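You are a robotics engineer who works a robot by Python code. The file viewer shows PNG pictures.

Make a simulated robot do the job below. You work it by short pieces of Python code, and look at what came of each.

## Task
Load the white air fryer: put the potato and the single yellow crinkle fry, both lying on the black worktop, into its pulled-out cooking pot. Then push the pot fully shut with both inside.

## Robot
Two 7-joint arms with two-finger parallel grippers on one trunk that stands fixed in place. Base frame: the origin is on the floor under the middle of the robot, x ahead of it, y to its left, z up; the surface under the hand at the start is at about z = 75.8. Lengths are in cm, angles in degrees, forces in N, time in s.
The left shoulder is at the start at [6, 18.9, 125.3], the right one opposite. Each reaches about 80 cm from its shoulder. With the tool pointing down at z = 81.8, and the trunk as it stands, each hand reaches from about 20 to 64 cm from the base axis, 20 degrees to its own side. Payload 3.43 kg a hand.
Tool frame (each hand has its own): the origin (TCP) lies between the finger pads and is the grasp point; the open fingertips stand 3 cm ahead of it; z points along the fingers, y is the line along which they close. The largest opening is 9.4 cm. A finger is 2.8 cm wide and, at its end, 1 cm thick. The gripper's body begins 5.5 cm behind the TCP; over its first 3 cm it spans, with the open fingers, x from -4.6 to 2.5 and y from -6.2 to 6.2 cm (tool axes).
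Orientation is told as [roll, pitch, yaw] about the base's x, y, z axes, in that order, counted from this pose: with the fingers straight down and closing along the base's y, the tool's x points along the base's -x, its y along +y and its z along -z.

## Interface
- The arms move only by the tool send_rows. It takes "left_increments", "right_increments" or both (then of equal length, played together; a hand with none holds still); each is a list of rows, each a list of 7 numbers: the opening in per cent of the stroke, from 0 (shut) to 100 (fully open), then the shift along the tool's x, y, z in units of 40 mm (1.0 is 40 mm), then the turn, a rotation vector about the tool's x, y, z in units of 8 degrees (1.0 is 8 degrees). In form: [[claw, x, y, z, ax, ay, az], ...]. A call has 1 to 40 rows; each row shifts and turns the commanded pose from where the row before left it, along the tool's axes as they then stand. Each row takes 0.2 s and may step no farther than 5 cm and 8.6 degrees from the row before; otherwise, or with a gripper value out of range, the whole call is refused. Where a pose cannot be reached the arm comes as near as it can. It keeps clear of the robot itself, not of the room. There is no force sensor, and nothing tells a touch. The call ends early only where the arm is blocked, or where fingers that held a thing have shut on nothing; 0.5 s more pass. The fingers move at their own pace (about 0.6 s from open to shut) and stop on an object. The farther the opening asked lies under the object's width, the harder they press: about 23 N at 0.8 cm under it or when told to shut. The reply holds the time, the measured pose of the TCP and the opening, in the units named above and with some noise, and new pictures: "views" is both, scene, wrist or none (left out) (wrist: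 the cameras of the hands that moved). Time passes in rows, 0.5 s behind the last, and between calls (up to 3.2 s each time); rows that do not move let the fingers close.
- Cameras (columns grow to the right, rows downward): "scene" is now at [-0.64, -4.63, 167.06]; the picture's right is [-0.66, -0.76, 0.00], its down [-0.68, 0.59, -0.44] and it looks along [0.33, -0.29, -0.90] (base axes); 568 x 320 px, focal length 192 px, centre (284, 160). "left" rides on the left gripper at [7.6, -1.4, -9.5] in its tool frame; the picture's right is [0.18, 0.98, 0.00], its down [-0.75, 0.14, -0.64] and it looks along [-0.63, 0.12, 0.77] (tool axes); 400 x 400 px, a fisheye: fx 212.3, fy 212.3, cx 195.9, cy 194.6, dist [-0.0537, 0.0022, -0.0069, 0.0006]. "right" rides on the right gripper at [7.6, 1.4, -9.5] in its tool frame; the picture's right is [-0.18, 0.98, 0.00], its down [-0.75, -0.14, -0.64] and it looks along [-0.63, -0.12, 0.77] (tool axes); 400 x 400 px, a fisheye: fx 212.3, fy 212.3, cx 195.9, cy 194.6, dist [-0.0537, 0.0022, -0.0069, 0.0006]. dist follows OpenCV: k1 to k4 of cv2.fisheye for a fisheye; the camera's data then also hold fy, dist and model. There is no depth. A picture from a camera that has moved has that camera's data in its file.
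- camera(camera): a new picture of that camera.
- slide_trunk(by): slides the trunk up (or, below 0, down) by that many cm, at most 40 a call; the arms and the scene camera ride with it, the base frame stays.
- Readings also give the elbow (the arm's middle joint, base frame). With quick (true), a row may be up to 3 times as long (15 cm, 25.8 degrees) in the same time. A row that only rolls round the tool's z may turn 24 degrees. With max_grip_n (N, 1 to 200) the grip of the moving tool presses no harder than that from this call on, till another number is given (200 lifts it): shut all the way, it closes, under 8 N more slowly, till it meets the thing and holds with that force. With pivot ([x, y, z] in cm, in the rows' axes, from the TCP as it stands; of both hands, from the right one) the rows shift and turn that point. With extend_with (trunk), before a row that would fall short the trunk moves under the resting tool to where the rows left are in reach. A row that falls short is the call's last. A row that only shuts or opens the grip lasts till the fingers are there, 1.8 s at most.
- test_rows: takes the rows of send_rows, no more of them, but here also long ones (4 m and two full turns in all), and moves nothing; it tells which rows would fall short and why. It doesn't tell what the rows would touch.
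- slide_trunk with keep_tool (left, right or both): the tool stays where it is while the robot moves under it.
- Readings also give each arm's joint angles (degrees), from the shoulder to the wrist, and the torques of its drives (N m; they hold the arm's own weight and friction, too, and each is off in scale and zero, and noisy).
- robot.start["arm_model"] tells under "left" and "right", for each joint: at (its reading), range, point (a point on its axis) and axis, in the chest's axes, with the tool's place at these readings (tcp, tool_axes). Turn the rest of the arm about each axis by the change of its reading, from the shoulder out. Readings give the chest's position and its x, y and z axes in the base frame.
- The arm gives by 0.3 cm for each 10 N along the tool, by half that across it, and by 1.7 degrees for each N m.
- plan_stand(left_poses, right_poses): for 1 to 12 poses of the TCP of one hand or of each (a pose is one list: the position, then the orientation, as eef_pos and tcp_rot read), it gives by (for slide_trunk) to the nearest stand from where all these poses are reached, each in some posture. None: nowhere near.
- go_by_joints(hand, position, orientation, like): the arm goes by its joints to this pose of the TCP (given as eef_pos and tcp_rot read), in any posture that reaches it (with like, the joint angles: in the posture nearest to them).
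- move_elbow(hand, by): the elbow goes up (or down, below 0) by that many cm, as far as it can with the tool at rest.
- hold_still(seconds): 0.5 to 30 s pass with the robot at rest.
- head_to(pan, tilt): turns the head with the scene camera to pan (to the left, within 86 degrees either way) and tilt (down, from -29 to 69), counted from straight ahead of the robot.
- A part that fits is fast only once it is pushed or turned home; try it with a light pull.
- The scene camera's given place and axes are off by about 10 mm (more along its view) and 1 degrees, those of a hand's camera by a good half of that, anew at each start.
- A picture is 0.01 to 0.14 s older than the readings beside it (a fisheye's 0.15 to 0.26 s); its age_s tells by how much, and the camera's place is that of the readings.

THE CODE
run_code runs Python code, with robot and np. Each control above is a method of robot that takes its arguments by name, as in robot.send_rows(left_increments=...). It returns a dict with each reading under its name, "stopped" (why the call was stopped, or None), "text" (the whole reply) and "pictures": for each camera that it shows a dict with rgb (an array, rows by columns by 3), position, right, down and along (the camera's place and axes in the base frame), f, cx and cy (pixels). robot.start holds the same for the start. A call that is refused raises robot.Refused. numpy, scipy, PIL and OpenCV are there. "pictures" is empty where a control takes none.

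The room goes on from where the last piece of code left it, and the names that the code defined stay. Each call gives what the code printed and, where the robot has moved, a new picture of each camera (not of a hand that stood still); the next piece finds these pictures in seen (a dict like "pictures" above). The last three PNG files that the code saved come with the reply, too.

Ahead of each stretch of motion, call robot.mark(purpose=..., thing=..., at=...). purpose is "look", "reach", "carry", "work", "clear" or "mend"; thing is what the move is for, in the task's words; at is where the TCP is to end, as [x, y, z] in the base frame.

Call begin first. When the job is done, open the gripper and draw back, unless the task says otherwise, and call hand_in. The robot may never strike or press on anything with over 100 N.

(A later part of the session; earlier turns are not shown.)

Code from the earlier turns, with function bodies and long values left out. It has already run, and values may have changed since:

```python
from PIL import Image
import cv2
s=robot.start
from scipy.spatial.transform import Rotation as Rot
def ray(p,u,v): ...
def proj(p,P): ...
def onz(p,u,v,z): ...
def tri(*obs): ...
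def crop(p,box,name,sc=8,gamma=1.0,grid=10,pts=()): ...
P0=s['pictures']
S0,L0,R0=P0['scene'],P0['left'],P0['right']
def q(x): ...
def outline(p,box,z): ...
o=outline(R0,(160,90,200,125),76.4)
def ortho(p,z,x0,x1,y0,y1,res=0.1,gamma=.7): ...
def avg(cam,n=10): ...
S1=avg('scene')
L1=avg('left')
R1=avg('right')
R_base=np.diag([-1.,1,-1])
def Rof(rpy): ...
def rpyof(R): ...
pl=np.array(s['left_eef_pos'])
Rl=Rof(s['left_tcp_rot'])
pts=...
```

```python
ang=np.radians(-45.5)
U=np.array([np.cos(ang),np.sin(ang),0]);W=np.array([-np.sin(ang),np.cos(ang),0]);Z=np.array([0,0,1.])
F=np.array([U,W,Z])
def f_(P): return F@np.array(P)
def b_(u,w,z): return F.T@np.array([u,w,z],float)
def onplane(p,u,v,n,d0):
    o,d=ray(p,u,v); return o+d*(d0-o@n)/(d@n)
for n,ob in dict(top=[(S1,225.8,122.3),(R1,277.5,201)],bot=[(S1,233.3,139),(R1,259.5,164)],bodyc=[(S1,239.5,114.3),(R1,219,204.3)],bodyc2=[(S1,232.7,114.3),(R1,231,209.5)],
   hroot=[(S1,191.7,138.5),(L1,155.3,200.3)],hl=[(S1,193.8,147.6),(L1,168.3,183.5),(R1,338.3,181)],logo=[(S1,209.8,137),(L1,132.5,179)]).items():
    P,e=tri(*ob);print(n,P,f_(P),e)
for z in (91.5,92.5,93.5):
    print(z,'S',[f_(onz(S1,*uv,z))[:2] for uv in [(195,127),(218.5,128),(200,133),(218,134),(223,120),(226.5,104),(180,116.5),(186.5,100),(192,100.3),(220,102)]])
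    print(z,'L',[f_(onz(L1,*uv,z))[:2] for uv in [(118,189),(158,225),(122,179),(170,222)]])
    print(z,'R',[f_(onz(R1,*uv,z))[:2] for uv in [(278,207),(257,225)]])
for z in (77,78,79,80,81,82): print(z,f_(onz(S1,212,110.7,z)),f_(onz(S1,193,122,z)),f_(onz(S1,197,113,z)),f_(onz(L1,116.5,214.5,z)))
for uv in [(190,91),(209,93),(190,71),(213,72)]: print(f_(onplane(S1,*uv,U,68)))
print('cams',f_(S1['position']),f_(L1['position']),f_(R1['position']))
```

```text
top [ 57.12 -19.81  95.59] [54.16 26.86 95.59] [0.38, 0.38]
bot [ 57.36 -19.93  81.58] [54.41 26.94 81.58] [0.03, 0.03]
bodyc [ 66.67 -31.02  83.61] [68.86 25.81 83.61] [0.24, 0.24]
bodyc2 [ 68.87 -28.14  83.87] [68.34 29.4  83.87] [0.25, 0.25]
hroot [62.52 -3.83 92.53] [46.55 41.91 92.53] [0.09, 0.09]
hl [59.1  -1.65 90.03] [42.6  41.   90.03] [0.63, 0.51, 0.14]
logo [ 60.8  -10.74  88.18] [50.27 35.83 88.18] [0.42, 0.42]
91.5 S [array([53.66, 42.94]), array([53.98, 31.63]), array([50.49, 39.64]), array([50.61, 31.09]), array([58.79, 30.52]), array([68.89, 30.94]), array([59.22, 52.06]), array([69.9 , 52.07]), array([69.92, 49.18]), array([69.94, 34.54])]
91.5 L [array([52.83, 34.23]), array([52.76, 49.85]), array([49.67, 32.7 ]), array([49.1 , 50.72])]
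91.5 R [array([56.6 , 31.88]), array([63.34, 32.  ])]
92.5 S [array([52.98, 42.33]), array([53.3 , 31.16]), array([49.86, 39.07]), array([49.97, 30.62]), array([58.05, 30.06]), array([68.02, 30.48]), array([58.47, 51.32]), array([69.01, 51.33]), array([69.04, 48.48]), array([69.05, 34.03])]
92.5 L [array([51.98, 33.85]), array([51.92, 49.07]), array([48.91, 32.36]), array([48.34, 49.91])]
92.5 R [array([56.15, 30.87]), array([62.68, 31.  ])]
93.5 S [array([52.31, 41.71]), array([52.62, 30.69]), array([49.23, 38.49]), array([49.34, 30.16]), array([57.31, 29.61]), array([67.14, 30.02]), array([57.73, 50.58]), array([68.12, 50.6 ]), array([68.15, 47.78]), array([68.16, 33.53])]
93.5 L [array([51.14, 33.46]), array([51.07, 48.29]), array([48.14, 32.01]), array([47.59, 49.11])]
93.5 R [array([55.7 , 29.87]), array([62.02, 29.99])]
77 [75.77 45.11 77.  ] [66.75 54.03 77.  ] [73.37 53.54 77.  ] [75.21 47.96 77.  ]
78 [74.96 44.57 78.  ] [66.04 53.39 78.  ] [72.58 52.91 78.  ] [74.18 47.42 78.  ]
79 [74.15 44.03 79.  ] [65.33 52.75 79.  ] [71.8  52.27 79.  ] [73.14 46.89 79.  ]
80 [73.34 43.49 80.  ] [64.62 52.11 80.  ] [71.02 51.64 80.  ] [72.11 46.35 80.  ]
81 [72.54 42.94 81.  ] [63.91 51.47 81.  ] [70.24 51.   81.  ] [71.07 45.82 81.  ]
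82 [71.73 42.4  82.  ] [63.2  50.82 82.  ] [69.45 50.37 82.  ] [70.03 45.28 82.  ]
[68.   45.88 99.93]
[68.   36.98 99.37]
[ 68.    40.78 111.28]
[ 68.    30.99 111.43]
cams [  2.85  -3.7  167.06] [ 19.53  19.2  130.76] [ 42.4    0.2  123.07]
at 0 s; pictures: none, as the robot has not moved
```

```python
pr=np.array(s['right_eef_pos']);Rr=Rof(s['right_tcp_rot'])
def intool(p,pos,R):
    d=dict(p); d['position']=R.T@(p['position']-pos)
    for k in('right','down','along'): d[k]=R.T@p[k]
    return d
Lt=intool(L1,pl,Rl); St=intool(S1,pl,Rl); Rt=intool(R1,pr,Rr)
X_=np.array([1.,0,0])
for x in (1.4,2.0,2.5):
    print(x,[onplane(Lt,q(a),q(b),X_,x)[1:] for a,b in [(203,643),(930,722),(150,790),(975,858),(100,990),(1000,1030),(378,407),(775,470),(150,610),(962,708),(850,1125)]])
for x in (1.4,2.0,2.5):
    print('S',x,[onplane(St,a,b,X_,x)[1:] for a,b in [(182.5,126),(145.5,149.5),(190,135),(155,158),(204,152),(170,173)]])
print('S top', [onplane(St,a,b,Z,-9.5) for a,b in [(182.5,126),(145.5,149.5),(175,114.5),(136,136)]])
print('S cam', [onplane(St,a,b,Z,-11) for a,b in [(181,142),(190,149),(182,157),(174,151)]])
print('S cyl', [onplane(St,a,b,Z,-13.5) for a,b in [(145,133),(160,128),(166,117)]])
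print('S cyl2', [onplane(St,a,b,Z,-10) for a,b in [(143,138),(157,142),(170,136),(174,125)]])
AM=s['arm_model']
def fk(hand,qd,full=False):
    m=AM[hand]; R=np.eye(3); t=np.zeros(3); J=[]
    for i in range(7):
        a=np.array(m['axis'][i]);a=a/np.linalg.norm(a);p=np.array(m['point'][i])
        J.append(R@p+t)
        Ri=Rot.from_rotvec(a*np.radians(qd[i]-m['at'][i])).as_matrix()
        t=R@(p-Ri@p)+t; R=R@Ri
    out=(R@np.array(m['tcp'])+t, R@np.array(m['tool_axes']).T)
    return out+(np.array(J),) if full else out
pp=np.array(AM['right']['point']); print([np.linalg.norm(pp[a]-pp[b]) for a,b in[(1,2),(2,3),(3,5)]])
for qq in ([0,90,0,2,0,0,0],[0,90,0,15,0,0,0],[0,90,10,20,0,0,0],[0,90,10,20,0,55,0]):
    t,R,J=fk('right',qq,True);print(t,rpyof(R),np.linalg.norm(J[5]-J[1]),J[5])
crop(S1,(240,40,310,130),'a.png',11,0.6)
```

```text
1.4 [array([-5.62, -4.32]), array([ 5.39, -4.09]), array([-5.4 , -6.73]), array([ 5.34, -6.66]), array([-5.29, -9.43]), array([ 5.06, -9.43]), array([-5.06,  3.26]), array([4.29, 3.36]), array([-6.83, -3.93]), array([ 6.33, -3.73]), array([  2.56, -10.03])]
2.0 [array([-5.21, -4.81]), array([ 4.74, -4.6 ]), array([-5.02, -6.99]), array([ 4.7 , -6.92]), array([-4.92, -9.43]), array([ 4.44, -9.44]), array([-4.71,  2.05]), array([3.75, 2.13]), array([-6.31, -4.46]), array([ 5.6 , -4.28]), array([ 2.18, -9.98])]
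2.5 [array([-4.88, -5.22]), array([ 4.2 , -5.03]), array([-4.7 , -7.21]), array([ 4.16, -7.15]), array([-4.61, -9.44]), array([ 3.93, -9.44]), array([-4.42,  1.03]), array([3.29, 1.11]), array([-5.88, -4.9 ]), array([ 4.98, -4.74]), array([ 1.87, -9.93])]
S 1.4 [array([ -5.24, -10.45]), array([  3.62, -10.06]), array([-5.31, -6.77]), array([ 3.85, -6.36]), array([-5.44,  1.96]), array([4.63, 1.45])]
S 2.0 [array([ -5.25, -11.06]), array([  3.46, -10.69]), array([-5.31, -7.45]), array([ 3.69, -7.04]), array([-5.44,  1.12]), array([4.45, 0.62])]
S 2.5 [array([ -5.25, -11.57]), array([  3.33, -11.2 ]), array([-5.32, -8.01]), array([ 3.55, -7.61]), array([-5.44,  0.43]), array([ 4.31, -0.06])]
S top [array([ 0.47, -5.23, -9.5 ]), array([ 0.85,  3.77, -9.5 ]), array([-3.73, -5.49, -9.5 ]), array([-3.88,  3.94, -9.5 ])]
S cam [array([  5.47,  -3.03, -11.  ]), array([  8.24,  -3.63, -11.  ]), array([  8.84,  -1.49, -11.  ]), array([  6.5 ,  -0.91, -11.  ])]
S cyl [array([  1.  ,   1.24, -13.5 ]), array([  1.83,  -1.57, -13.5 ]), array([  0.01,  -3.75, -13.5 ])]
S cyl2 [array([ -1.81,   2.85, -10.  ]), array([  1.18,   0.98, -10.  ]), array([  1.6 ,  -1.86, -10.  ]), array([ -0.56,  -3.91, -10.  ])]
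[np.float64(15.87237537358539), np.float64(16.255106889836192), np.float64(27.269750640590757)]
[ 85.27 -18.79  -1.51] [ -1.53 -88.07   1.53] 58.91406759378069 [ 64.78 -18.79  -0.82]
[ 84.47 -18.8  -12.27] [ -0.2  -75.07   0.19] 59.206729509743866 [ 64.66 -18.8   -6.99]
[ 79.72 -18.81 -26.8 ] [ -0.1  -60.07   0.09] 58.49978402183151 [ 61.96 -18.81 -16.57]
[ 63.77 -18.82 -36.99] [-0.05 -5.07  0.  ] 58.49978402183151 [ 61.96 -18.81 -16.57]
at 0 s; pictures: a.png
```

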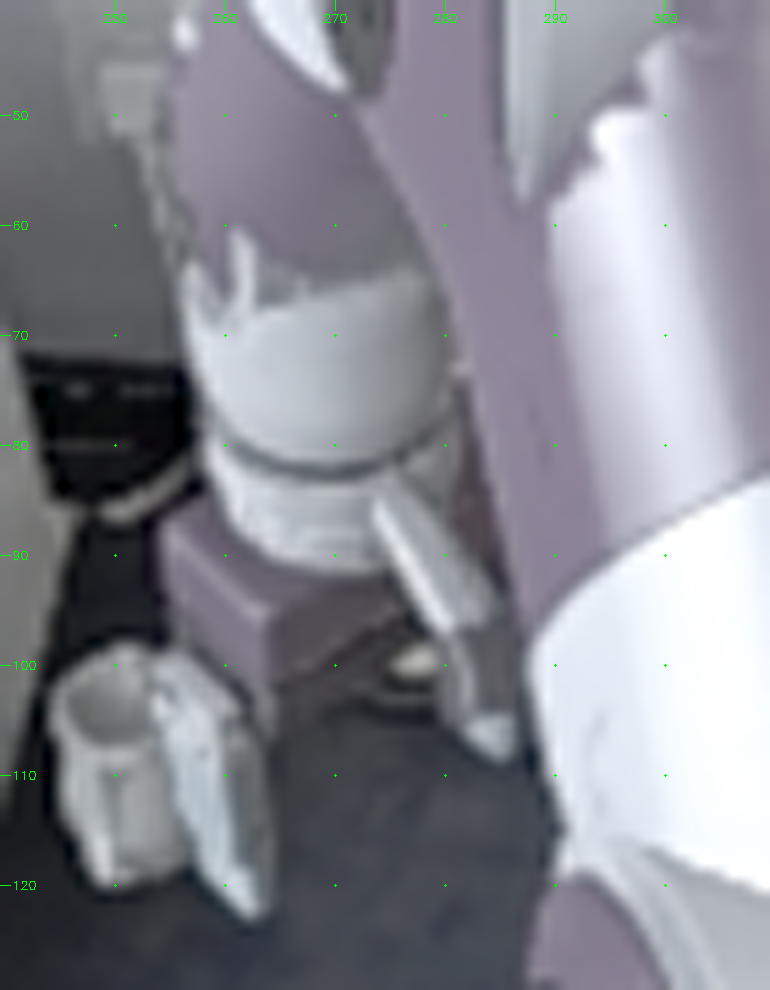

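```python
from scipy.optimize import minimize, least_squares
def boxpts(x,y,z,st=1.0):
    g=[np.linspace(a,b,max(2,int(np.ceil(abs(b-a)/st))+1)) for a,b in (x,y,z)]
    G=np.stack(np.meshgrid(*g,indexing='ij'),-1); m=np.zeros(G.shape[:3],bool)
    m[[0,-1]]=True;m[:,[0,-1]]=True;m[:,:,[0,-1]]=True
    return G[m]
def grip_pts(g,side=1):
    L=[]
    for sg in(1,-1):
        L+=[boxpts((-1.4,1.4),(sg*g/2,sg*(g/2+1)),(0,3)),boxpts((-1.6,1.6),(sg*g/2,sg*(g/2+1.5)),(-7,0))]
    L+=[boxpts((-2.6,2.5),(-4.8,4.8),(-11,-5.3)),boxpts((-4.6,-2.5),(-3,3),(-11,-5.5)),boxpts((6.3,10),(side*1.5-1.6,side*1.5+1.6),(-12.3,-8.5))]
    a=np.linspace(0,2*np.pi,24,endpoint=False)
    for z in np.arange(-11,-25,-1.): r=3.6 if z>-16 else 4.2; L.append(np.stack([r*np.cos(a),r*np.sin(a),np.full(24,z)],1))
    return np.vstack(L)
def sdbox(P,lo,hi):
    c=(np.array(lo)+hi)/2;h=(np.array(hi)-lo)/2;d=np.abs(P-c)-h
    return np.linalg.norm(np.maximum(d,0),axis=1)+np.minimum(d.max(1),0)
OBS=dict(front=([49.5,28,76],[53,54.5,92.3]),frontR=([49.5,28,76],[57,31.3,92.3]),right=([53,30,76],[74,31,92.3]),left=([53,51.5,76],[74,54.5,92.3]),body=([68.7,27,92.5],[98,55,112]),k1=([66.7,35,97.5],[69,39,101.5]),k2=([66.7,44,97.5],[69,48,101.5]))
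def clear(pos,R,pts):
    P=(pts@R.T+pos)@F.T
    return {k:float(sdbox(P,*v).min()) for k,v in OBS.items()}
def Rlean(yaw,lu,lw):
    z=np.tan(np.radians(lu))*U+np.tan(np.radians(lw))*W-Z; z/=np.linalg.norm(z)
    ax=np.cross(-Z,z); n=np.linalg.norm(ax)
    return Rot.from_rotvec(ax/max(n,1e-9)*np.arcsin(n)).as_matrix()@Rof([0,0,yaw])
sph=np.random.RandomState(0).randn(300,3);sph/=np.linalg.norm(sph,axis=1)[:,None]
gp=np.vstack([grip_pts(9.0),sph*[4.8,3.8,3.3]+[0,0,1.3]])
sh=np.array([6.05,-18.87])
def best(yaw,z,gp,Rm=57.8):
    def cons(x):
        R=Rlean(yaw,x[2],x[3]);p=b_(x[0],x[1],z)
        return np.array([v-x[4] for v in clear(p,R,gp).values()]+[Rm-np.linalg.norm((p-20.5*R[:,2])[:2]-sh)])
    rs=[minimize(lambda x:-x[4]+1e-4*(x[2]**2+x[3]**2),x0,constraints=dict(type='ineq',fun=cons),method='SLSQP',options=dict(maxiter=100,eps=1e-2)) for x0 in ([62,41,15,20,0],[64,39,28,5,0],[61,44,5,35,0])]
    rs=[r for r in rs if cons(r.x).min()>-.05]
    return max(rs,key=lambda r:r.x[4]).x if rs else None
for z in (84,86):
    for yaw in (-180,-158,-135,-112,-90,-68,-45,0,45,90,112,135,158): print(z,yaw,best(yaw,z,gp))
```

```text
84 -180 [64.7  41.13 34.91 24.52  1.25]
84 -158 [65.28 41.04 35.23 16.57  1.67]
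84 -135 [62.98 42.38 18.97 27.21  2.09]
84 -112 [62.49 43.74 13.84 35.48  2.02]
84 -90 [60.81 43.47  6.31 35.74  1.68]
84 -68 [58.21 41.9  -4.14 32.01  0.48]
84 -45 [57.71 39.52 -3.83 22.92 -0.16]
84 0 [  -8.78  -63.86 -146.19  -34.14  102.5 ]
84 45 [63.95 36.98 17.22 13.21  0.95]
84 90 [58.02 43.09 -0.64 32.5  -0.35]
84 112 [64.95 38.93 36.28  7.04  1.14]
84 135 [58.49 41.11  2.33 25.61  0.55]
84 158 [-12.16 -70.56 268.75 270.59 101.29]
86 -180 [61.99 39.72 19.81 17.56  1.  ]
86 -158 [63.98 43.55 31.86 41.39  1.56]
86 -135 [61.83 42.82  9.67 33.64  1.83]
86 -112 [61.6  43.81  7.81 38.58  1.78]
86 -90 [62.67 42.52 17.82 27.44  2.05]
86 -68 [59.38 43.38  3.23 33.39  1.79]
86 -45 [ -9.19 -64.45  44.9  -46.88 102.33]
86 0 [-24.19 -28.23  29.58  90.    86.98]
86 45 [60.48 36.12  7.81  9.46  0.57]
86 90 [64.8  38.42 32.53  7.38  1.34]
86 112 [63.28 38.95 27.41  8.92  0.92]
86 135 [58.34 43.25  1.68 31.06  0.55]
86 158 [62.19 39.01 28.15  5.75  0.09]
at 0 s; pictures: none, as the robot has not moved
```

```python
from scipy.spatial.transform import Slerp
from scipy.interpolate import PchipInterpolator
def pose(p,R): return [float(v) for v in list(p)+list(rpyof(R))]
Rp=Rlean(-130,17,29); Pp=b_(62.8,42.6,84)
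print(pose(Pp,Rp))
rp=[pose([38,-48,80.5],Rof([0,0,-95])),pose([42.2,-36.2,79],Rof([0,0,-64])),pose(Pp,Rp),pose(Pp+[0,0,-2],Rp),pose(b_(60,41,99),Rp)]
def Rdir(z,xhint):
    z=np.array(z,float);z/=np.linalg.norm(z);x=np.array(xhint,float);x=x-(x@z)*z;x/=np.linalg.norm(x);return np.array([x,np.cross(z,x),z]).T
Rpush=Rdir(U*np.cos(.35)-Z*np.sin(.35),-Z)
lp=[pose(b_(36,41.3,86),Rpush),pose(b_(59,41.3,86),Rpush)]
print(robot.plan_stand(right_poses=rp)['text'])
print(robot.plan_stand(left_poses=lp)['text'])
print(robot.plan_stand(left_poses=lp,right_poses=rp)['text'])
def ik(hand,p,R,zc,q0):
    rg=np.array(AM[hand]['range']);q0=np.clip(q0,rg[:,0]+.01,rg[:,1]-.01)
    def f(x):
        t,Q=fk(hand,x); return np.r_[t+[0.18,-0.08,zc]-p,np.degrees(Rot.from_matrix(Q@R.T).as_rotvec())*.3,(x-q0)*1e-3]
    r=least_squares(f,q0,bounds=(rg[:,0],rg[:,1])); return r.x,round(float(np.linalg.norm(r.fun[:6])),2)
for zc in (112,108):
    qq=np.array(s['right_joint angles'])
    for P in rp: qq,e=ik('right',np.array(P[:3]),Rof(P[3:]),zc,qq);print(zc,qq,e)
    qq=np.array(s['left_joint angles'])
    for P in lp: qq,e=ik('left',np.array(P[:3]),Rof(P[3:]),zc,qq);print('L',zc,qq,e)
```

```text
[74.40157093199878, -14.933393547708953, 84.0, 19.669497183635563, 26.195750020865724, -125.3805555560766]
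by: None
by: -30.0
by: None
112 [42.37 46.11 30.58 75.89 -0.01 27.51 52.64] 0.0
112 [25.62 43.46 34.63 80.97  0.04 21.02 38.35] 0.0
112 [ -0.98  88.75  -2.42  29.61  14.28  33.46 121.21] 0.0
112 [ -0.98  95.19  -5.52  24.68  13.71  35.   121.9 ] 0.0
112 [ -1.94  59.27  -0.38  58.02  13.78  32.31 122.32] 0.0
L 112 [ -3.07  55.48  27.15  92.16 -43.88 -66.08   3.84] 0.0
L 112 [-19.64  91.94  -2.52  41.81 -53.94 -30.44  40.36] 0.0
108 [42.37 40.11 30.   78.92 -0.01 31.06 52.64] 0.0
108 [25.62 37.03 34.01 84.44  0.04 24.6  38.35] 0.0
108 [ -0.97  80.36   0.73  34.38  14.11  33.91 121.41] 0.0
108 [ -0.98  83.95   0.01  31.96  14.27  33.48 121.22] 0.0
108 [ -1.94  55.27   1.8   54.18  11.98  37.83 124.51] 0.0
L 108 [ -3.08  48.35  26.67  97.22 -44.7  -64.25   5.8 ] 0.0
L 108 [-19.65  83.16  -0.19  48.86 -53.12 -30.8   39.4 ] 0.0
at 0 s; pictures: scene
```

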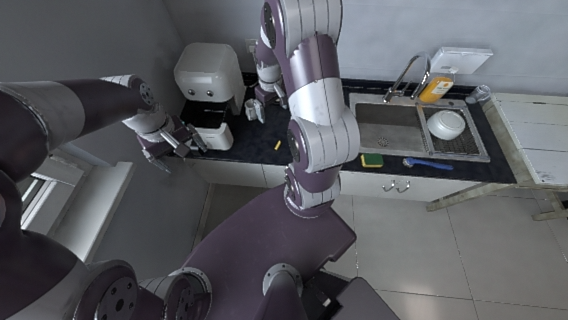

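```python
for P in rp: print(np.array(P),robot.plan_stand(right_poses=[P])['text'])
for P in lp: print('L',np.array(P),robot.plan_stand(left_poses=[P])['text'])
for dx in (1,2,3,4,6): print(dx,robot.plan_stand(right_poses=[pose(Pp-[dx,0,0],Rp)])['text'])
def rows_from(p0,R0,path):
    rows=[];p,R=np.array(p0,float),R0
    for (pp,RR,g) in path:
        rows.append([float(g)]+[float(v) for v in R.T@(pp-p)/4]+[float(v) for v in np.degrees(Rot.from_matrix(R.T@RR).as_rotvec())/8]); p,R=np.array(pp,float),RR
    return rows
print(robot.test_rows(right_increments=rows_from(pr,Rr,[(b_(60,41,99+16),Rp,100),(Pp+[0,0,16],Rp,100),(Pp+[0,0,14],Rp,100)]))['text'])
```

```text
[ 38.  -48.   80.5   0.    0.  -95. ] by: -10.0
[ 42.2 -36.2  79.    0.    0.  -64. ] by: 0.0
[  74.4   -14.93   84.     19.67   26.2  -125.38] by: None
[  74.4   -14.93   82.     19.67   26.2  -125.38] by: None
[  71.3   -14.06   99.     19.67   26.2  -125.38] by: -10.0
L [ 54.69   3.27  86.    -0.   -69.95 -45.5 ] by: 0.0
L [ 70.81 -13.13  86.    -0.   -69.95 -45.5 ] by: -30.0
1 by: None
2 by: -20.0
3 by: -20.0
4 by: -20.0
6 by: -20.0
every row is in reach
at 0 s; pictures: scene
```

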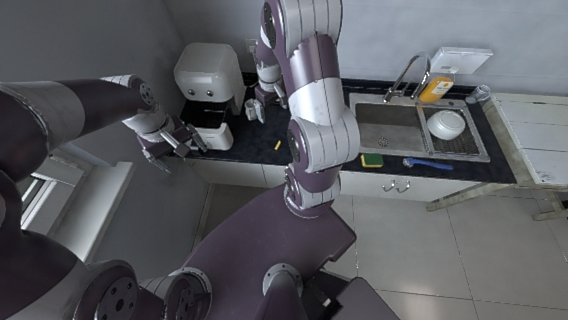

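```python
last=dict(s)
def upd(r):
    global last
    last=dict(last); last.update({k:v for k,v in r.items()}); return r
def cur(h): return np.array(last[h+'_eef_pos'],float),Rof(last[h+'_tcp_rot'])
def mkpath(p0,R0,g0,wps,step=3.0,rstep=7.5):
    Ps=[np.array(p0,float)]+[np.array(w[0],float) for w in wps];Rs=[R0]+[w[1] for w in wps];Gs=[g0]+[w[2] for w in wps]
    d=[max(np.linalg.norm(Ps[i+1]-Ps[i])/step,np.degrees(Rot.from_matrix(Rs[i].T@Rs[i+1]).magnitude())/rstep,1e-3) for i in range(len(wps))]
    T=np.r_[0,np.cumsum(d)]; n=int(np.ceil(T[-1]))+2
    v=np.ones(n); v[[0,-1]]=.35
    if n>4: v[[1,-2]]=.75
    ts=np.minimum(np.cumsum(v)/v.sum()*T[-1],T[-1])
    sp=PchipInterpolator(T,np.array(Ps)); sl=Slerp(T,Rot.from_matrix(Rs))
    return [(sp(t),sl(t).as_matrix(),float(np.interp(t,T,Gs))) for t in ts]
G={'left':100,'right':100}
def show(r,h):
    print('stopped',r['stopped'],'t',r['time']); 
    for k in('eef_pos','tcp_rot','width','joint angles','joint torques'): print(k,r[h+'_'+k])
    print('chest',r['chest position'])
def move(h,wps,step=3.0,rstep=7.5,dry=False,**kw):
    p,R=cur(h); path=mkpath(p,R,G[h],wps,step,rstep); rows=rows_from(p,R,path)
    t=robot.test_rows(**{h+'_increments':rows})['text']
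    if dry or 'every row is in reach' not in t:
        print(len(rows),t); 
        if not dry: raise RuntimeError('not reachable')
        return path
    r=upd(robot.send_rows(**{h+'_increments':rows},**kw)); G[h]=wps[-1][2]; show(r,h); return r
robot.mark(purpose='reach',thing='potato',at=[38,-48,80.5])
r=upd(robot.slide_trunk(by=-19)); print(r['text'])
S2=avg('scene',6);L2=avg('left',6);R2=avg('right',6)
r=move('right',[([38,-48,89],Rof([0,0,-95]),100)])
R3=avg('right',4)
crop(R3,(0,0,400,400),'a.png',3,.8,grid=20)
crop(L2,(0,100,300,300),'b.png',4,.6)
crop(R2,(150,100,400,300),'c.png',4,.6)
```

```text
time: 2.9
left_eef_pos: [35.17, 0.93, 102.52]
left_tcp_rot: [0.2, 0.2, 0.0]
left_width: 9.38
left_joint angles: [-31.6, 11.9, 1.4, 113.6, 0.0, 53.2, 31.6]
left_joint torques: [-0.23, -9.07, -6.12, -4.81, -0.05, -0.16, 0.21]
left_elbow: [14.95, 13.33, 136.56]
right_eef_pos: [37.67, -31.49, 94.59]
right_tcp_rot: [0.1, 0.1, 0.0]
right_width: 9.4
right_joint angles: [21.7, 5.5, 29.3, 103.8, 0.0, 41.4, -21.8]
right_joint torques: [-0.36, -9.14, -8.47, -3.39, -0.06, 0.11, -0.19]
right_elbow: [18.4, -23.83, 133.19]
trunk travel left (down, up): [-63.5, 35.5]
chest position: [0.14, -0.14, 106.33]
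chest axes: [[1.0, 0.0, -0.0011], [0.0, 1.0, 0.0008], [0.0011, -0.0008, 1.0]]
head pan, tilt: [-41.0, 64.0]
stopped None t 6.3
eef_pos [37.98, -48.0, 88.88]
tcp_rot [-0.2, 0.0, -95.0]
width 9.4
joint angles [42.3, 27.3, 26.4, 83.4, -0.2, 43.0, 52.8]
joint torques [-0.02, -14.21, -9.28, -3.25, -0.08, 0.06, -0.26]
chest [0.19, -0.07, 106.25]
at 6 s; pictures: scene, right, left, a.png, b.png, c.png
```

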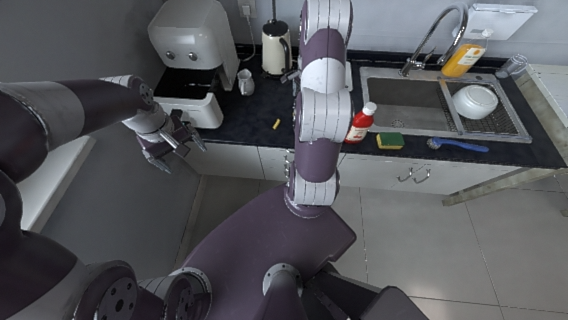

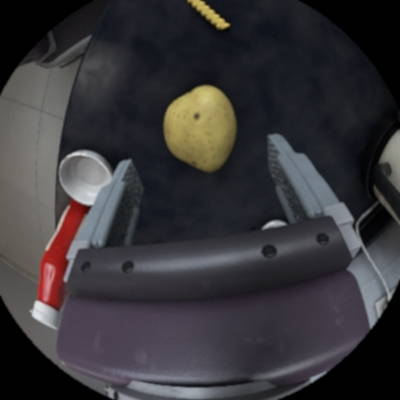

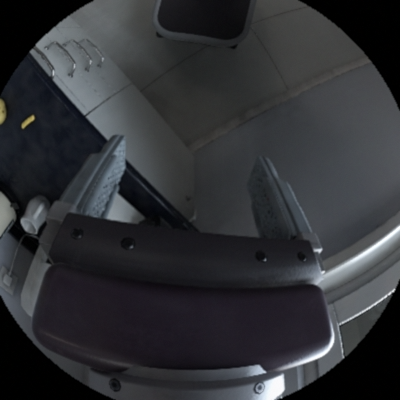

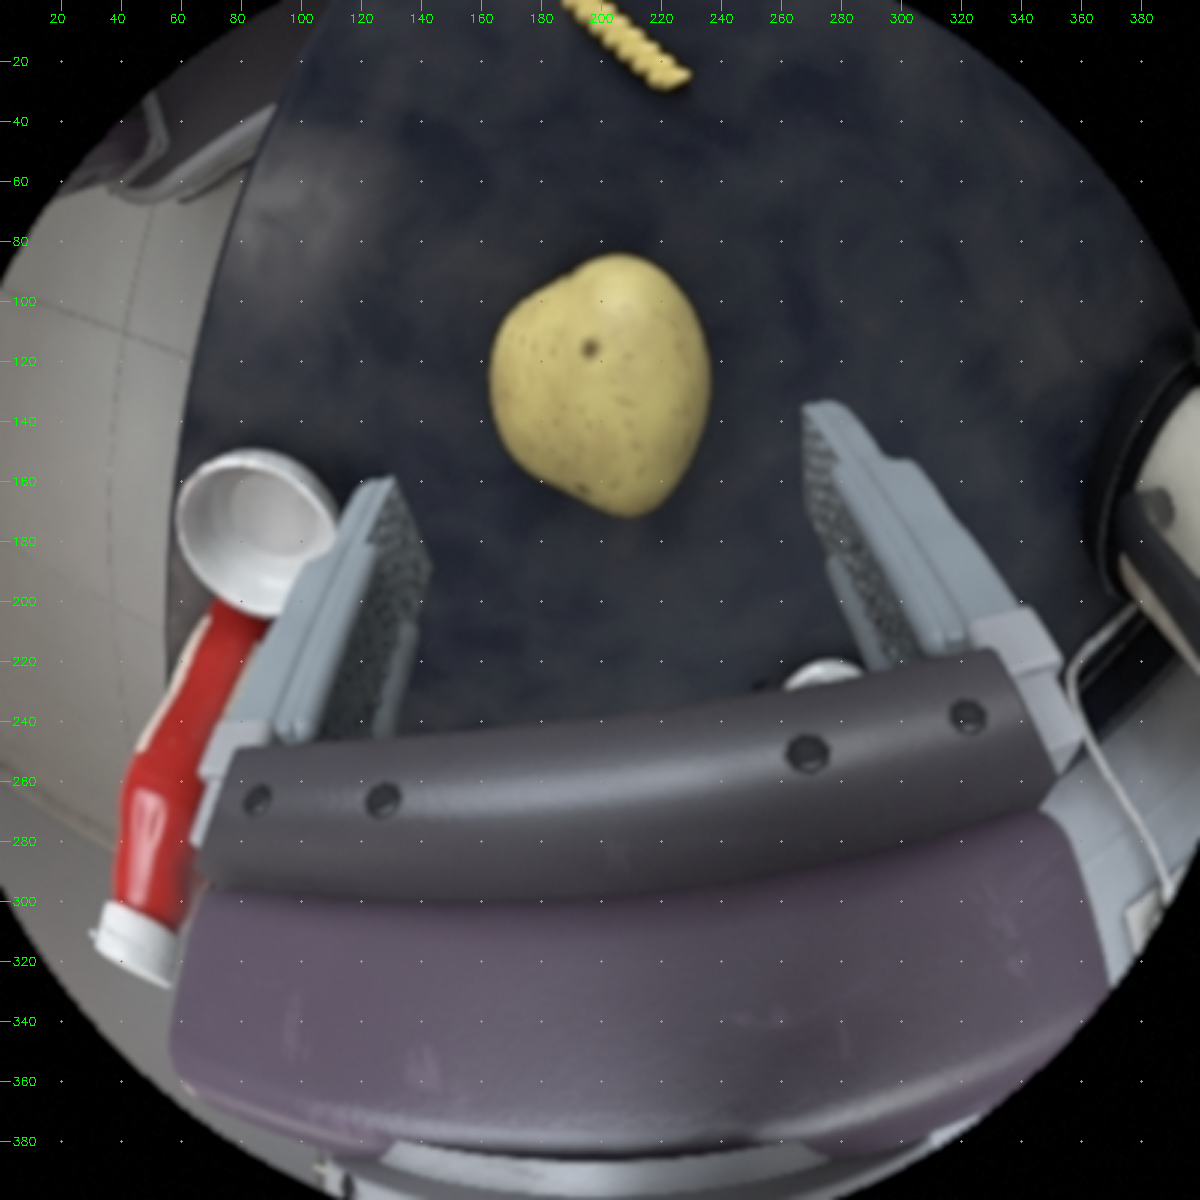

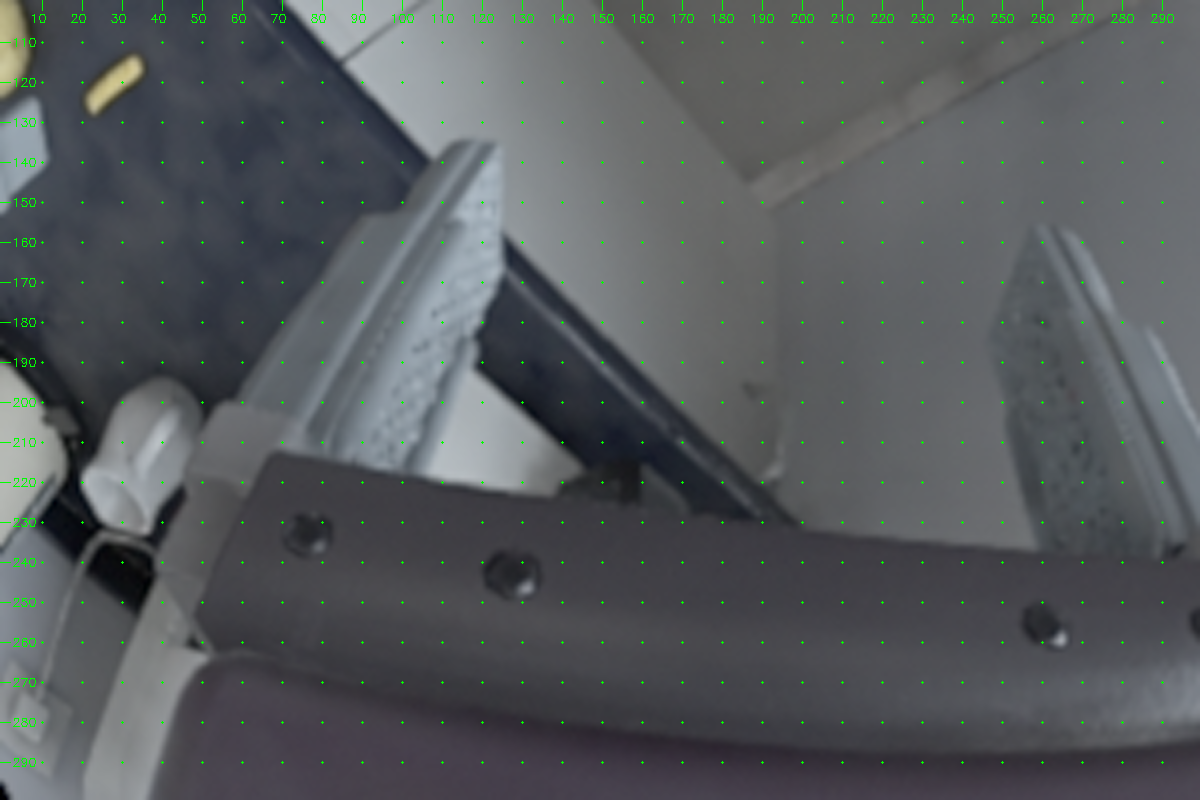

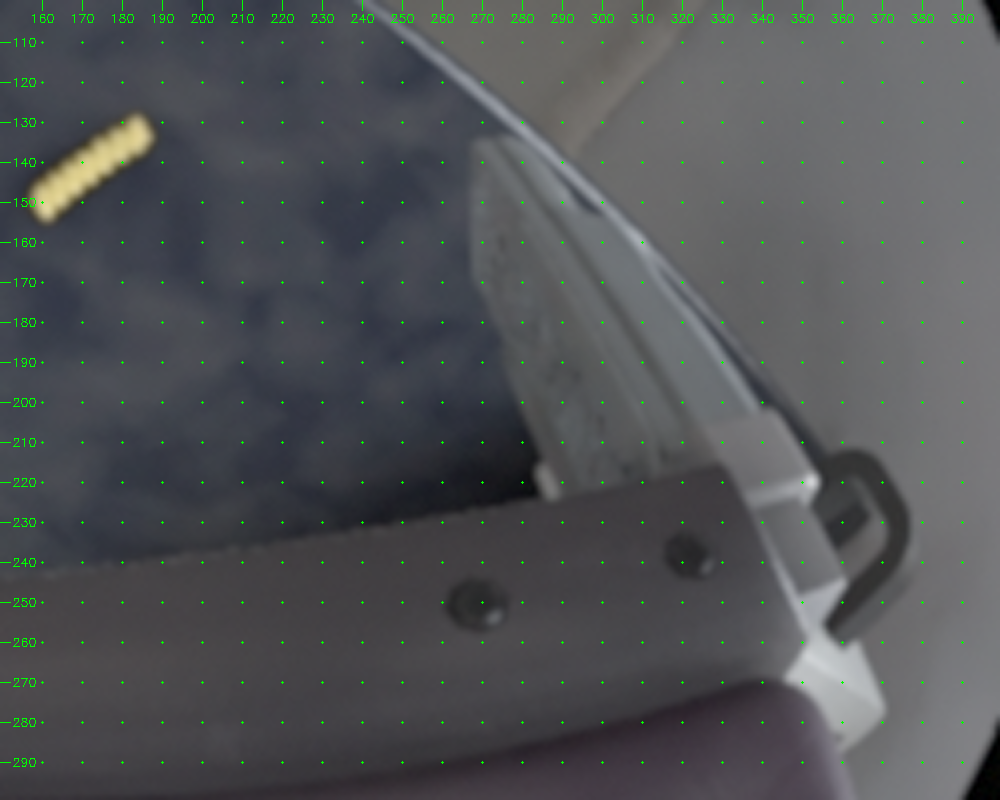

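```python
print('eye',tri((R1,128,106.3),(R3,196.3,115.5)))
# ellipsoid fit by silhouettes
def sil(p,box):
    a=p['rgb'].astype(float); m=((a[...,0]-a[...,2])>18)&(a[...,1]>60)
    M=np.zeros(m.shape,np.uint8); M[box[1]:box[3],box[0]:box[2]]=m[box[1]:box[3],box[0]:box[2]]
    cs,_=cv2.findContours(M,cv2.RETR_EXTERNAL,cv2.CHAIN_APPROX_NONE)
    return max(cs,key=cv2.contourArea)[:,0]
rays=[]
for p,b in [(R1,(95,80,150,130)),(R3,(150,70,250,185)),(R2,(20,90,140,200))]:
    c=sil(p,b); print(c.min(0),c.max(0)); rays+=[ray(p,u,v) for u,v in c[::3]]
O=np.array([a for a,b in rays]);D=np.array([b for a,b in rays])
def res(x):
    Q=Rot.from_euler('z',x[6]).as_matrix(); o=(O-x[:3])@Q/x[3:6]; d=D@Q/x[3:6]; d/=np.linalg.norm(d,axis=1)[:,None]
    return np.linalg.norm(np.cross(o,d),axis=1)-1
x=least_squares(res,[38,-48,79,3.8,4.7,3,0]).x;print('ellipsoid',x)
o=outline(R3,(150,70,250,185),x[2]); p,R=cur('right'); ot=(o-p)@R; print(ot.min(0),ot.max(0), ot[ot[:,1].argmin()],ot[ot[:,1].argmax()])
Rt=intool(R3,p,R); print('tips',onplane(Rt,130.5,159.5,Z,3),onplane(Rt,267.5,134.5,Z,3),onplane(Rt,144,188,Z,3),onplane(Rt,267.5,166,Z,3))
Image.fromarray(ortho(R3,x[2],28,48,-58,-32,res=.03)).save('a.png')
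S3=avg('scene',8)
crop(S3,(135,0,265,150),'b.png',8,.5)
crop(R2,(0,50,220,220),'c.png',4,.7)
```

```text
eye (array([ 38.33, -46.39,  80.02]), [0.02, 0.02])
[103  89] [143 121]
[163  85] [235 171]
[ 60 116] [115 165]
ellipsoid [ 38.22 -48.32  77.96   3.72   4.43   4.12  -0.3 ]
[-5.81 -3.63 10.91] [ 4.07  3.92 10.93] [-0.98 -3.63 10.93] [-0.12  3.92 10.91]
tips [ 1.41 -4.52  3.  ] [1.62 5.03 3.  ] [-1.23 -4.38  3.  ] [-0.91  5.    3.  ]
code3:37: RuntimeWarning: invalid value encountered in power
  a=((a/255.)**gamma*255).astype(np.uint8).copy()
code3:37: RuntimeWarning: invalid value encountered in cast
  a=((a/255.)**gamma*255).astype(np.uint8).copy()
at 6 s; pictures: a.png, b.png, c.png
```

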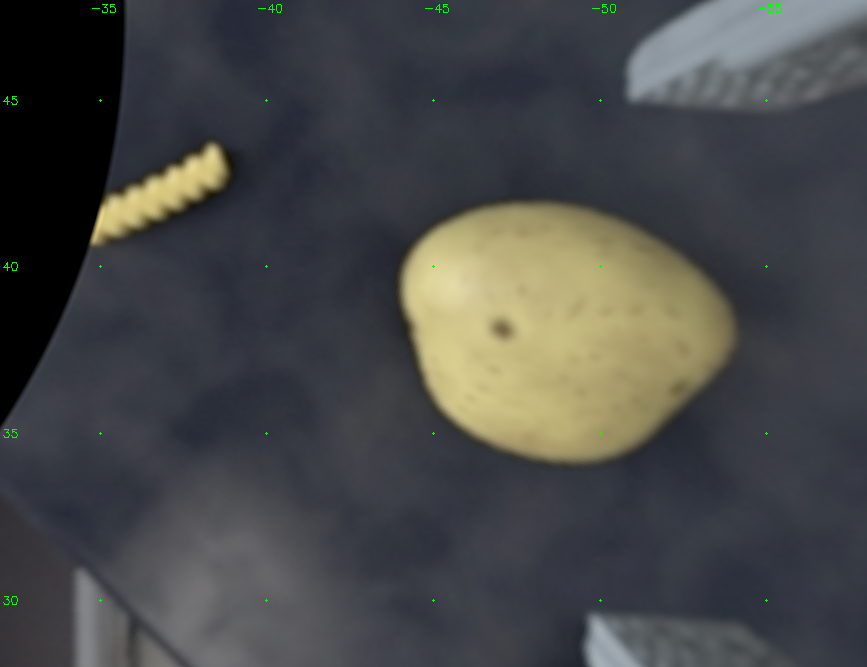

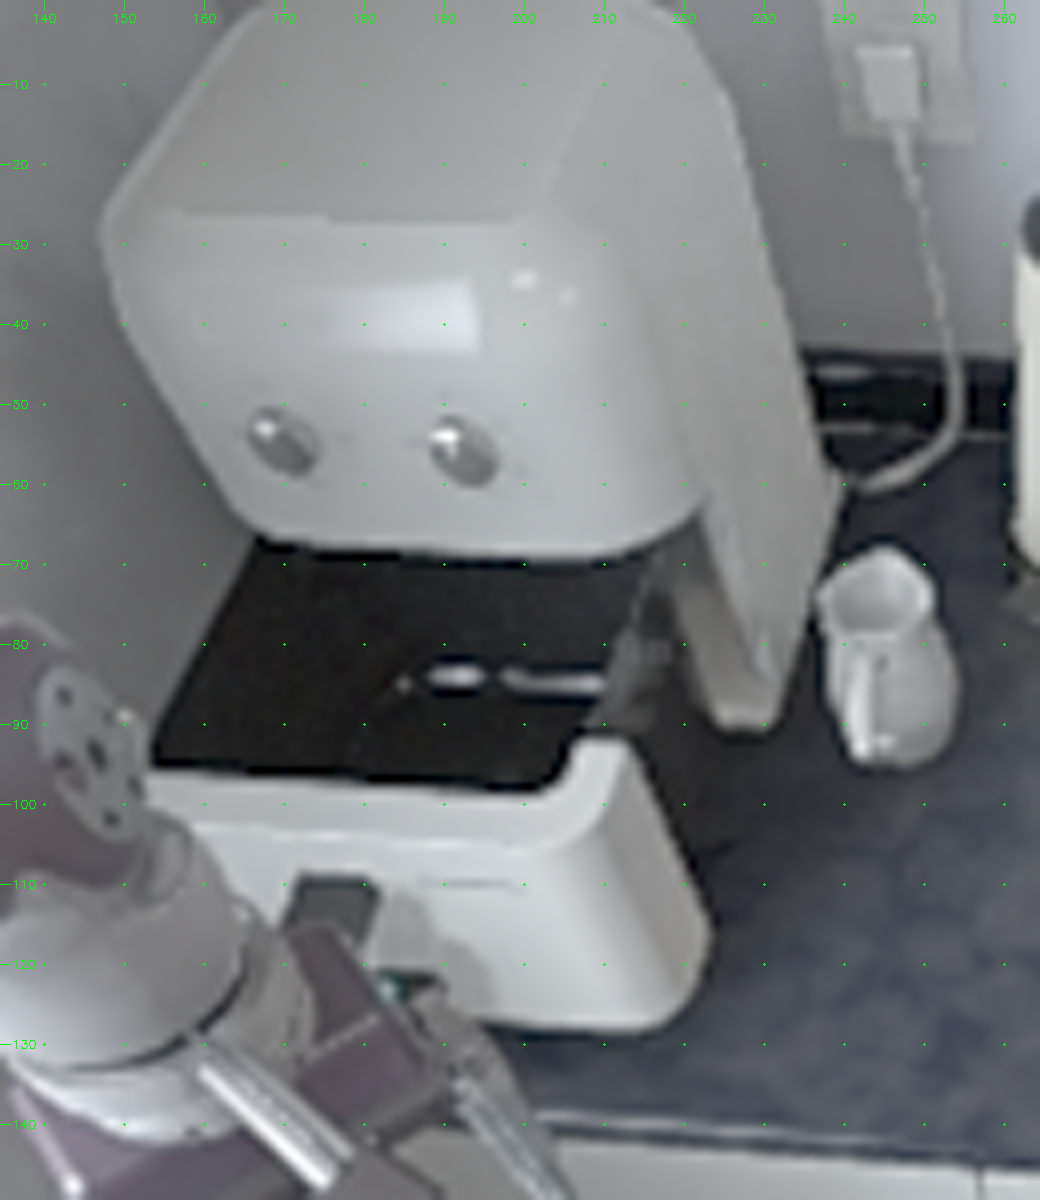

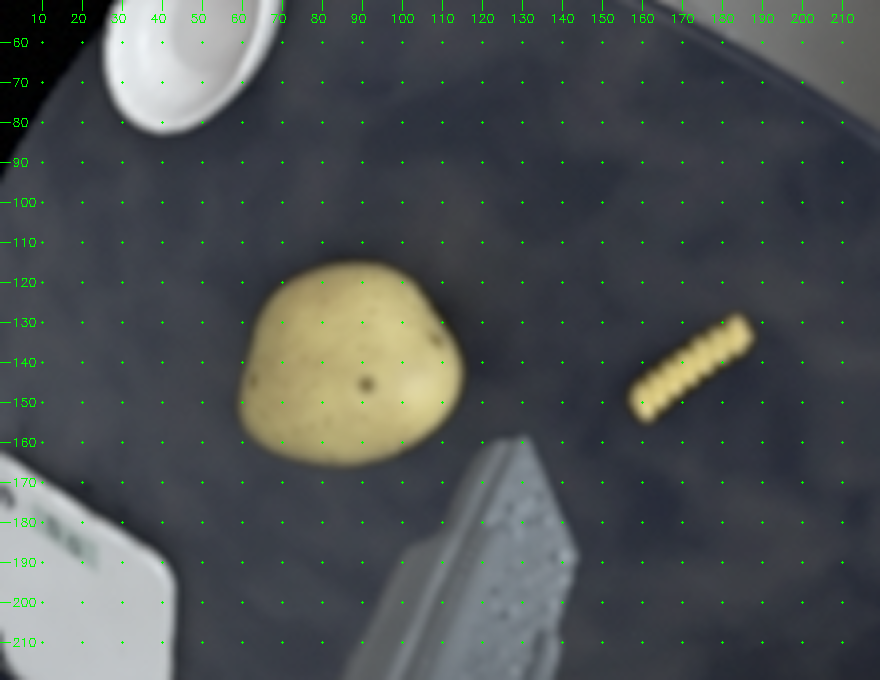

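```python
views={'S1':(S1,'S'),'S3':(S3,'S'),'L1':(L1,'L'),'L2':(L2,'L'),'R1':(R1,'R'),'R2':(R2,'R'),'R3':(R3,'R')}
def cen(p,box):
    a=p['rgb'].astype(float)[box[1]:box[3],box[0]:box[2]]; w=np.clip(a[...,0]-a[...,2]-8,0,None)*(a[...,1]>55); w=np.minimum(w,25)
    v,u=np.mgrid[box[1]:box[3],box[0]:box[2]]; return (float((u*w).sum()/w.sum()),float((v*w).sum()/w.sum()))
obs={
'eye':{'R1':(128,106.3),'R2':(91,145.5),'R3':(196.3,115.5),'L1':(q(104),q(273))},
'eye2':{'R1':(106.8,106),'R2':(62.8,144.8),'R3':(193.5,162.7)},
'fry':{'R1':cen(R1,(160,90,200,125)),'R2':cen(R2,(150,120,195,160)),'L1':cen(L1,(55,85,78,108)),'L2':cen(L2,(17,108,40,132)),'S1':cen(S1,(270,136,285,153)),'S3':cen(S3,(268,115,285,133))},
'top':{'S1':(225.8,122.3),'R1':(277.5,201),'S3':(212.8,92)},
'bot':{'S1':(233.3,139),'R1':(259.5,164),'S3':(223.3,116.5),'R2':(283,216.5)},
'bodyc':{'S1':(239.5,114.3),'R1':(219,204.3),'S3':(231,90.3)},
'bodyc2':{'S1':(232.7,114.3),'R1':(231,209.5),'S3':(223.8,90.3)},
'hrootL':{'S1':(191.7,138.3),'L1':(155.3,200.3),'S3':(171.7,108.7)},
'hrootR':{'L1':(146.7,191.5),'S3':(181.3,109.2),'R2':(356,257)},
'logo':{'S1':(209.8,137),'L1':(132.5,179),'S3':(193.5,110)},
'k1':{'S1':(209.3,93),'S3':(192.3,55.8)},'k2':{'S1':(191,91.7),'S3':(169.8,54.7)},
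'ucorner':{'S1':(233.3,94.7),'S3':(222.2,61.8)},
'topc':{'S1':(216.2,76.3),'S3':(200,34.2)},
'ccorner':{'S1':(516.3,183),'S3':(562,174.5)},
}
del obs['ccorner']
def corr(p,c):
    d=dict(p);M=np.array([p['right'],p['down'],p['along']]).T; M2=M@Rot.from_rotvec(np.radians(c[3:6])).as_matrix()
    d['position']=p['position']+M@c[:3]; d['right'],d['down'],d['along']=M2.T; return d
fixed=[(Rt,'R',[1.4,-4.7,3],(130.5,159.5)),(Rt,'R',[1.4,4.7,3],(267.5,134.5)),(Rt,'R',[-1.4,-4.7,3],(144,188)),(Rt,'R',[-1.4,4.7,3],(267.5,166)),
       (Lt,'L',[1.4,-4.7,3],(124.5,134.5)),(Lt,'L',[1.4,4.7,3],(258.5,156)),(Lt,'L',[-1.4,4.7,3],(246.5,185)),(Lt,'L',[-1.4,-4.7,3],(125.5,166)),
       (St,'S',[0,-5.2,3],(205,150.5)),(St,'S',[1.4,5.2,3],(170,173))]
def ba(zpri={'fry':(76.4,.3)}):
    names=list(obs); P0=np.array([tri(*[(views[k][0],*uv) for k,uv in obs[n].items()])[0] for n in names])
    ci={'S':0,'L':1,'R':2}
    def f(x):
        C=x[:18].reshape(3,6);P=x[18:].reshape(-1,3);r=[C[0]/[.7,.7,1,.7,.7,.7],C[1]/.4,C[2]/.4]
        V={k:corr(v[0],C[ci[v[1]]]) for k,v in views.items()}
        for n,Pn in zip(names,P):
            for k,uv in obs[n].items(): r.append((proj(V[k],Pn)-uv)/.6)
            if n in zpri: r.append([(Pn[2]-zpri[n][0])/zpri[n][1]])
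        for p,c,Pn,uv in fixed: r.append((proj(corr(p,C[ci[c]]),Pn)-uv)/2)
        return np.concatenate(r)
    o=least_squares(f,np.r_[np.zeros(18),P0.ravel()],loss='soft_l1'); C=o.x[:18].reshape(3,6);P=o.x[18:].reshape(-1,3)
    print(C,o.cost)
    for n,Pn in zip(names,P): print(n,Pn,f_(Pn),[round(float(np.linalg.norm(proj(corr(views[k][0],C[ci[views[k][1]]]),Pn)-uv)),1) for k,uv in obs[n].items()])
    return {k:C[i] for k,i in ci.items()},dict(zip(names,P))
CC,PT=ba()
Sc=corr(S3,CC['S']);zr=PT['top'][2]
print('S',[f_(onz(Sc,*uv,zr))[:2] for uv in [(155,95.7),(202,98.3),(162,103),(200,106),(207,90),(216,72),(153,93),(166,67),(172,67.5),(205,69.3)]])
for z in (77,78,79,80): print(z,f_(onz(Sc,200,84.5,z)),f_(onz(corr(S1,CC['S']),212,110.7,z)),f_(onz(Sc,182,87,z)))
```

```text
[[-0.02  0.31 -0.13  0.14 -0.3  -1.14]
 [ 0.38  0.37 -0.22 -0.   -0.02  0.17]
 [-0.28  0.16  0.03  0.09 -0.08  0.71]] 17.427661400641412
eye [ 38.16 -46.2   80.71] [59.7  -5.17 80.71] [0.3, 0.4, 0.2, 0.5]
eye2 [ 36.54 -50.81  80.74] [61.85 -9.55 80.74] [0.5, 0.5, 0.1]
fry [ 42.37 -36.15  76.35] [55.49  4.88 76.35] [0.5, 0.3, 0.5, 0.6, 0.1, 0.2]
top [ 59.18 -19.32  93.37] [55.26 28.67 93.37] [0.4, 0.2, 0.2]
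bot [ 59.48 -19.42  78.7 ] [55.54 28.81 78.7 ] [0.2, 0.3, 0.3, 0.2]
bodyc [ 72.36 -31.54  77.22] [73.21 29.51 77.22] [0.6, 0.1, 0.4]
bodyc2 [ 73.54 -28.28  78.82] [71.71 32.63 78.82] [0.2, 0.4, 1.2]
hrootL [63.13 -3.51 92.11] [46.75 42.56 92.11] [2.0, 0.3, 0.5]
hrootR [62.63 -6.21 89.99] [48.33 40.32 89.99] [0.3, 0.6, 0.0]
logo [58.38 -9.64 91.13] [47.8  34.88 91.13] [0.9, 0.2, 0.1]
k1 [ 74.25 -21.37  99.15] [67.28 37.98 99.15] [0.1, 0.1]
k2 [ 80.95 -15.11  98.78] [67.51 47.15 98.78] [0.0, 0.0]
ucorner [ 72.54 -31.71  92.68] [73.47 29.51 92.68] [0.3, 0.3]
topc [ 75.87 -27.8  104.09] [ 73.    34.63 104.09] [0.1, 0.1]
S [array([51.25, 49.85]), array([51.8 , 31.85]), array([48.05, 45.88]), array([48.08, 31.52]), array([56.12, 31.15]), array([66.21, 30.22]), array([52.49, 51.14]), array([66.98, 51.53]), array([66.95, 48.96]), array([67.31, 35.12])]
77 [75.47 46.16 77.  ] [74.69 46.22 77.  ] [72.84 54.67 77.  ]
78 [74.45 45.46 78.  ] [73.89 45.67 78.  ] [71.85 53.85 78.  ]
79 [73.42 44.76 79.  ] [73.09 45.11 79.  ] [70.87 53.03 79.  ]
80 [72.4  44.06 80.  ] [72.29 44.56 80.  ] [69.88 52.21 80.  ]
at 6 s; pictures: none, as the robot has not moved
```

```python
o=outline(corr(R3,CC['R']),(150,70,250,185),78.7); p,R=cur('right'); ot=(o-p)@R; c=(ot.min(0)+ot.max(0))/2; print(ot.min(0),ot.max(0),c)
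tgt=p+R@np.array([c[0]*.6,c[1],0]); tgt[2]=79.9; print(tgt)
robot.mark(purpose='reach',thing='potato',at=[float(v) for v in tgt])
r=move('right',[(tgt,Rof([0,0,-95]),100)],step=2.2,views='wrist')
R4=r['pictures']['right']; crop(R4,(0,0,400,400),'a.png',2,.8,grid=20)
r=upd(robot.send_rows(right_increments=[[0,0,0,0,0,0,0]],max_grip_n=20)); G['right']=0; show(r,'right')
```

```text
[-5.45 -3.71 10.17] [ 4.1   3.6  10.19] [-0.67 -0.05 10.18]
[ 37.89 -48.4   79.9 ]
stopped None t 8.8
eef_pos [37.64, -48.26, 80.13]
tcp_rot [0.1, -0.2, -94.9]
width 9.4
joint angles [42.9, 37.2, 30.7, 79.6, -0.2, 32.2, 52.1]
joint torques [0.11, -14.42, -9.39, -3.09, -0.01, 0.22, -0.19]
chest [0.18, -0.06, 106.25]
stopped None t 9.8
eef_pos [37.65, -48.3, 80.08]
tcp_rot [0.0, -0.1, -94.9]
width 7.43
joint angles [42.9, 37.4, 30.6, 79.5, -0.2, 32.4, 52.1]
joint torques [-0.23, -15.01, -9.0, -2.67, -0.16, -0.04, -0.15]
chest [0.18, -0.06, 106.25]
at 10 s; pictures: scene, right, a.png
```

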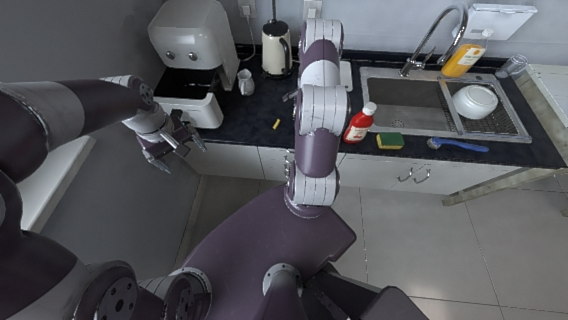

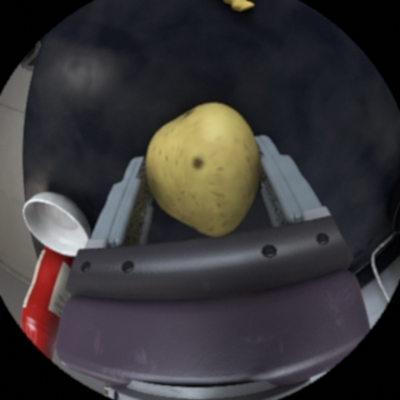

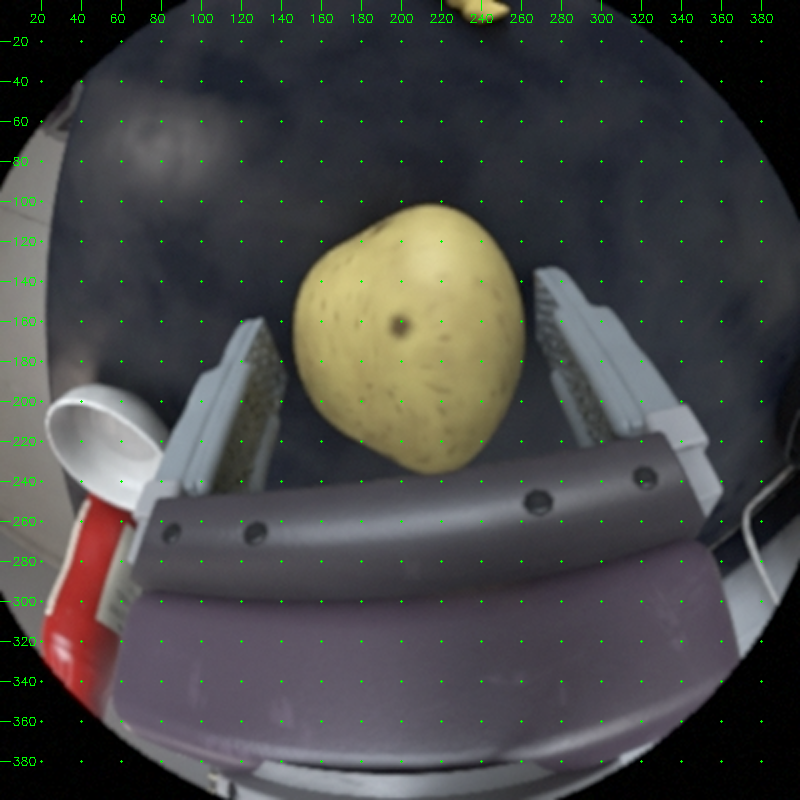

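```python
r=robot.camera(camera='right');print(r.keys())
OBS=dict(front=([48,28,76],[51.8,54.5,93.2]),frontR=([48,28,76],[55.5,31.5,93.2]),right=([52,30,76],[74,31,93.2]),left=([52,51.2,76],[74,54.5,93.2]),body=([67.2,28,93],[98,55,110]),k1=([65.8,36.3,97.8],[69,39.3,101]),k2=([65.8,45.2,97.8],[69,48.4,101]))
gp=np.vstack([grip_pts(8.8),sph*[4.8,3.8,3.0]+[0,0,1.3]])
for z in (84,85.5):
    for yaw in (-158,-145,-135,-125,-112,-100): print(z,yaw,best(yaw,z,gp))
```

```text
dict_keys(['stopped', 'text', 'taken', 'pictures'])
84 -158 [63.69 41.45 31.27 17.9   1.74]
84 -145 [61.17 43.45 12.01 31.2   2.17]
84 -135 [60.88 43.29 10.07 31.47  2.12]
84 -125 [61.38 44.03 14.09 32.14  2.14]
84 -112 [61.1  43.37 11.26 31.41  2.13]
84 -100 [61.05 43.46 11.01 31.8   2.05]
85.5 -158 [62.79 42.99 28.99 34.66  1.61]
85.5 -145 [60.37 44.36  7.06 39.59  1.87]
85.5 -135 [59.77 43.33  1.68 36.18  1.88]
85.5 -125 [60.13 44.32  3.51 39.24  1.9 ]
85.5 -112 [60.05 44.39  3.23 39.51  1.92]
85.5 -100 [60.16 43.76  6.54 34.15  2.06]
at 10 s; pictures: none, as the robot has not moved
```

```python
Rp=Rlean(-115,11,29)
Ph=b_(57.5,39.5,100.5)
p,R=cur('right')
wps=[(p+[0.5,1,8],R,0),([47,-34,98],Rlean(-104,5,13),0),(b_(55,28,101),Rlean(-112,9,24),0),(Ph,Rp,0)]
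path=move('right',wps,dry=True)
cl=[min(clear(a,b,gp).values()) for a,b,_ in path];print(np.array(cl))
assert min(cl)>2.5
robot.mark(purpose='carry',thing='potato',at=[float(v) for v in b_(60.8,42.8,84.5)])
r=move('right',wps)
R5=avg('right',8);S5=avg('scene',6)
crop(R5,(0,0,400,300),'a.png',3.5,.5,grid=20)
crop(S5,(135,0,265,150),'b.png',7,.5)
```

```text
22 every row is in reach
[25.38 25.2  24.81 24.53 23.95 22.89 21.61 20.34 17.63 14.98 12.59 10.3
  8.13  6.28  4.85  3.92  3.44  3.02  2.93  2.88  2.81  2.5 ]
Traceback (most recent call last):
  File "code15", line 8, in <module>
    assert min(cl)>2.5
           ^^^^^^^^^^^
AssertionError
at 10 s; pictures: scene
```

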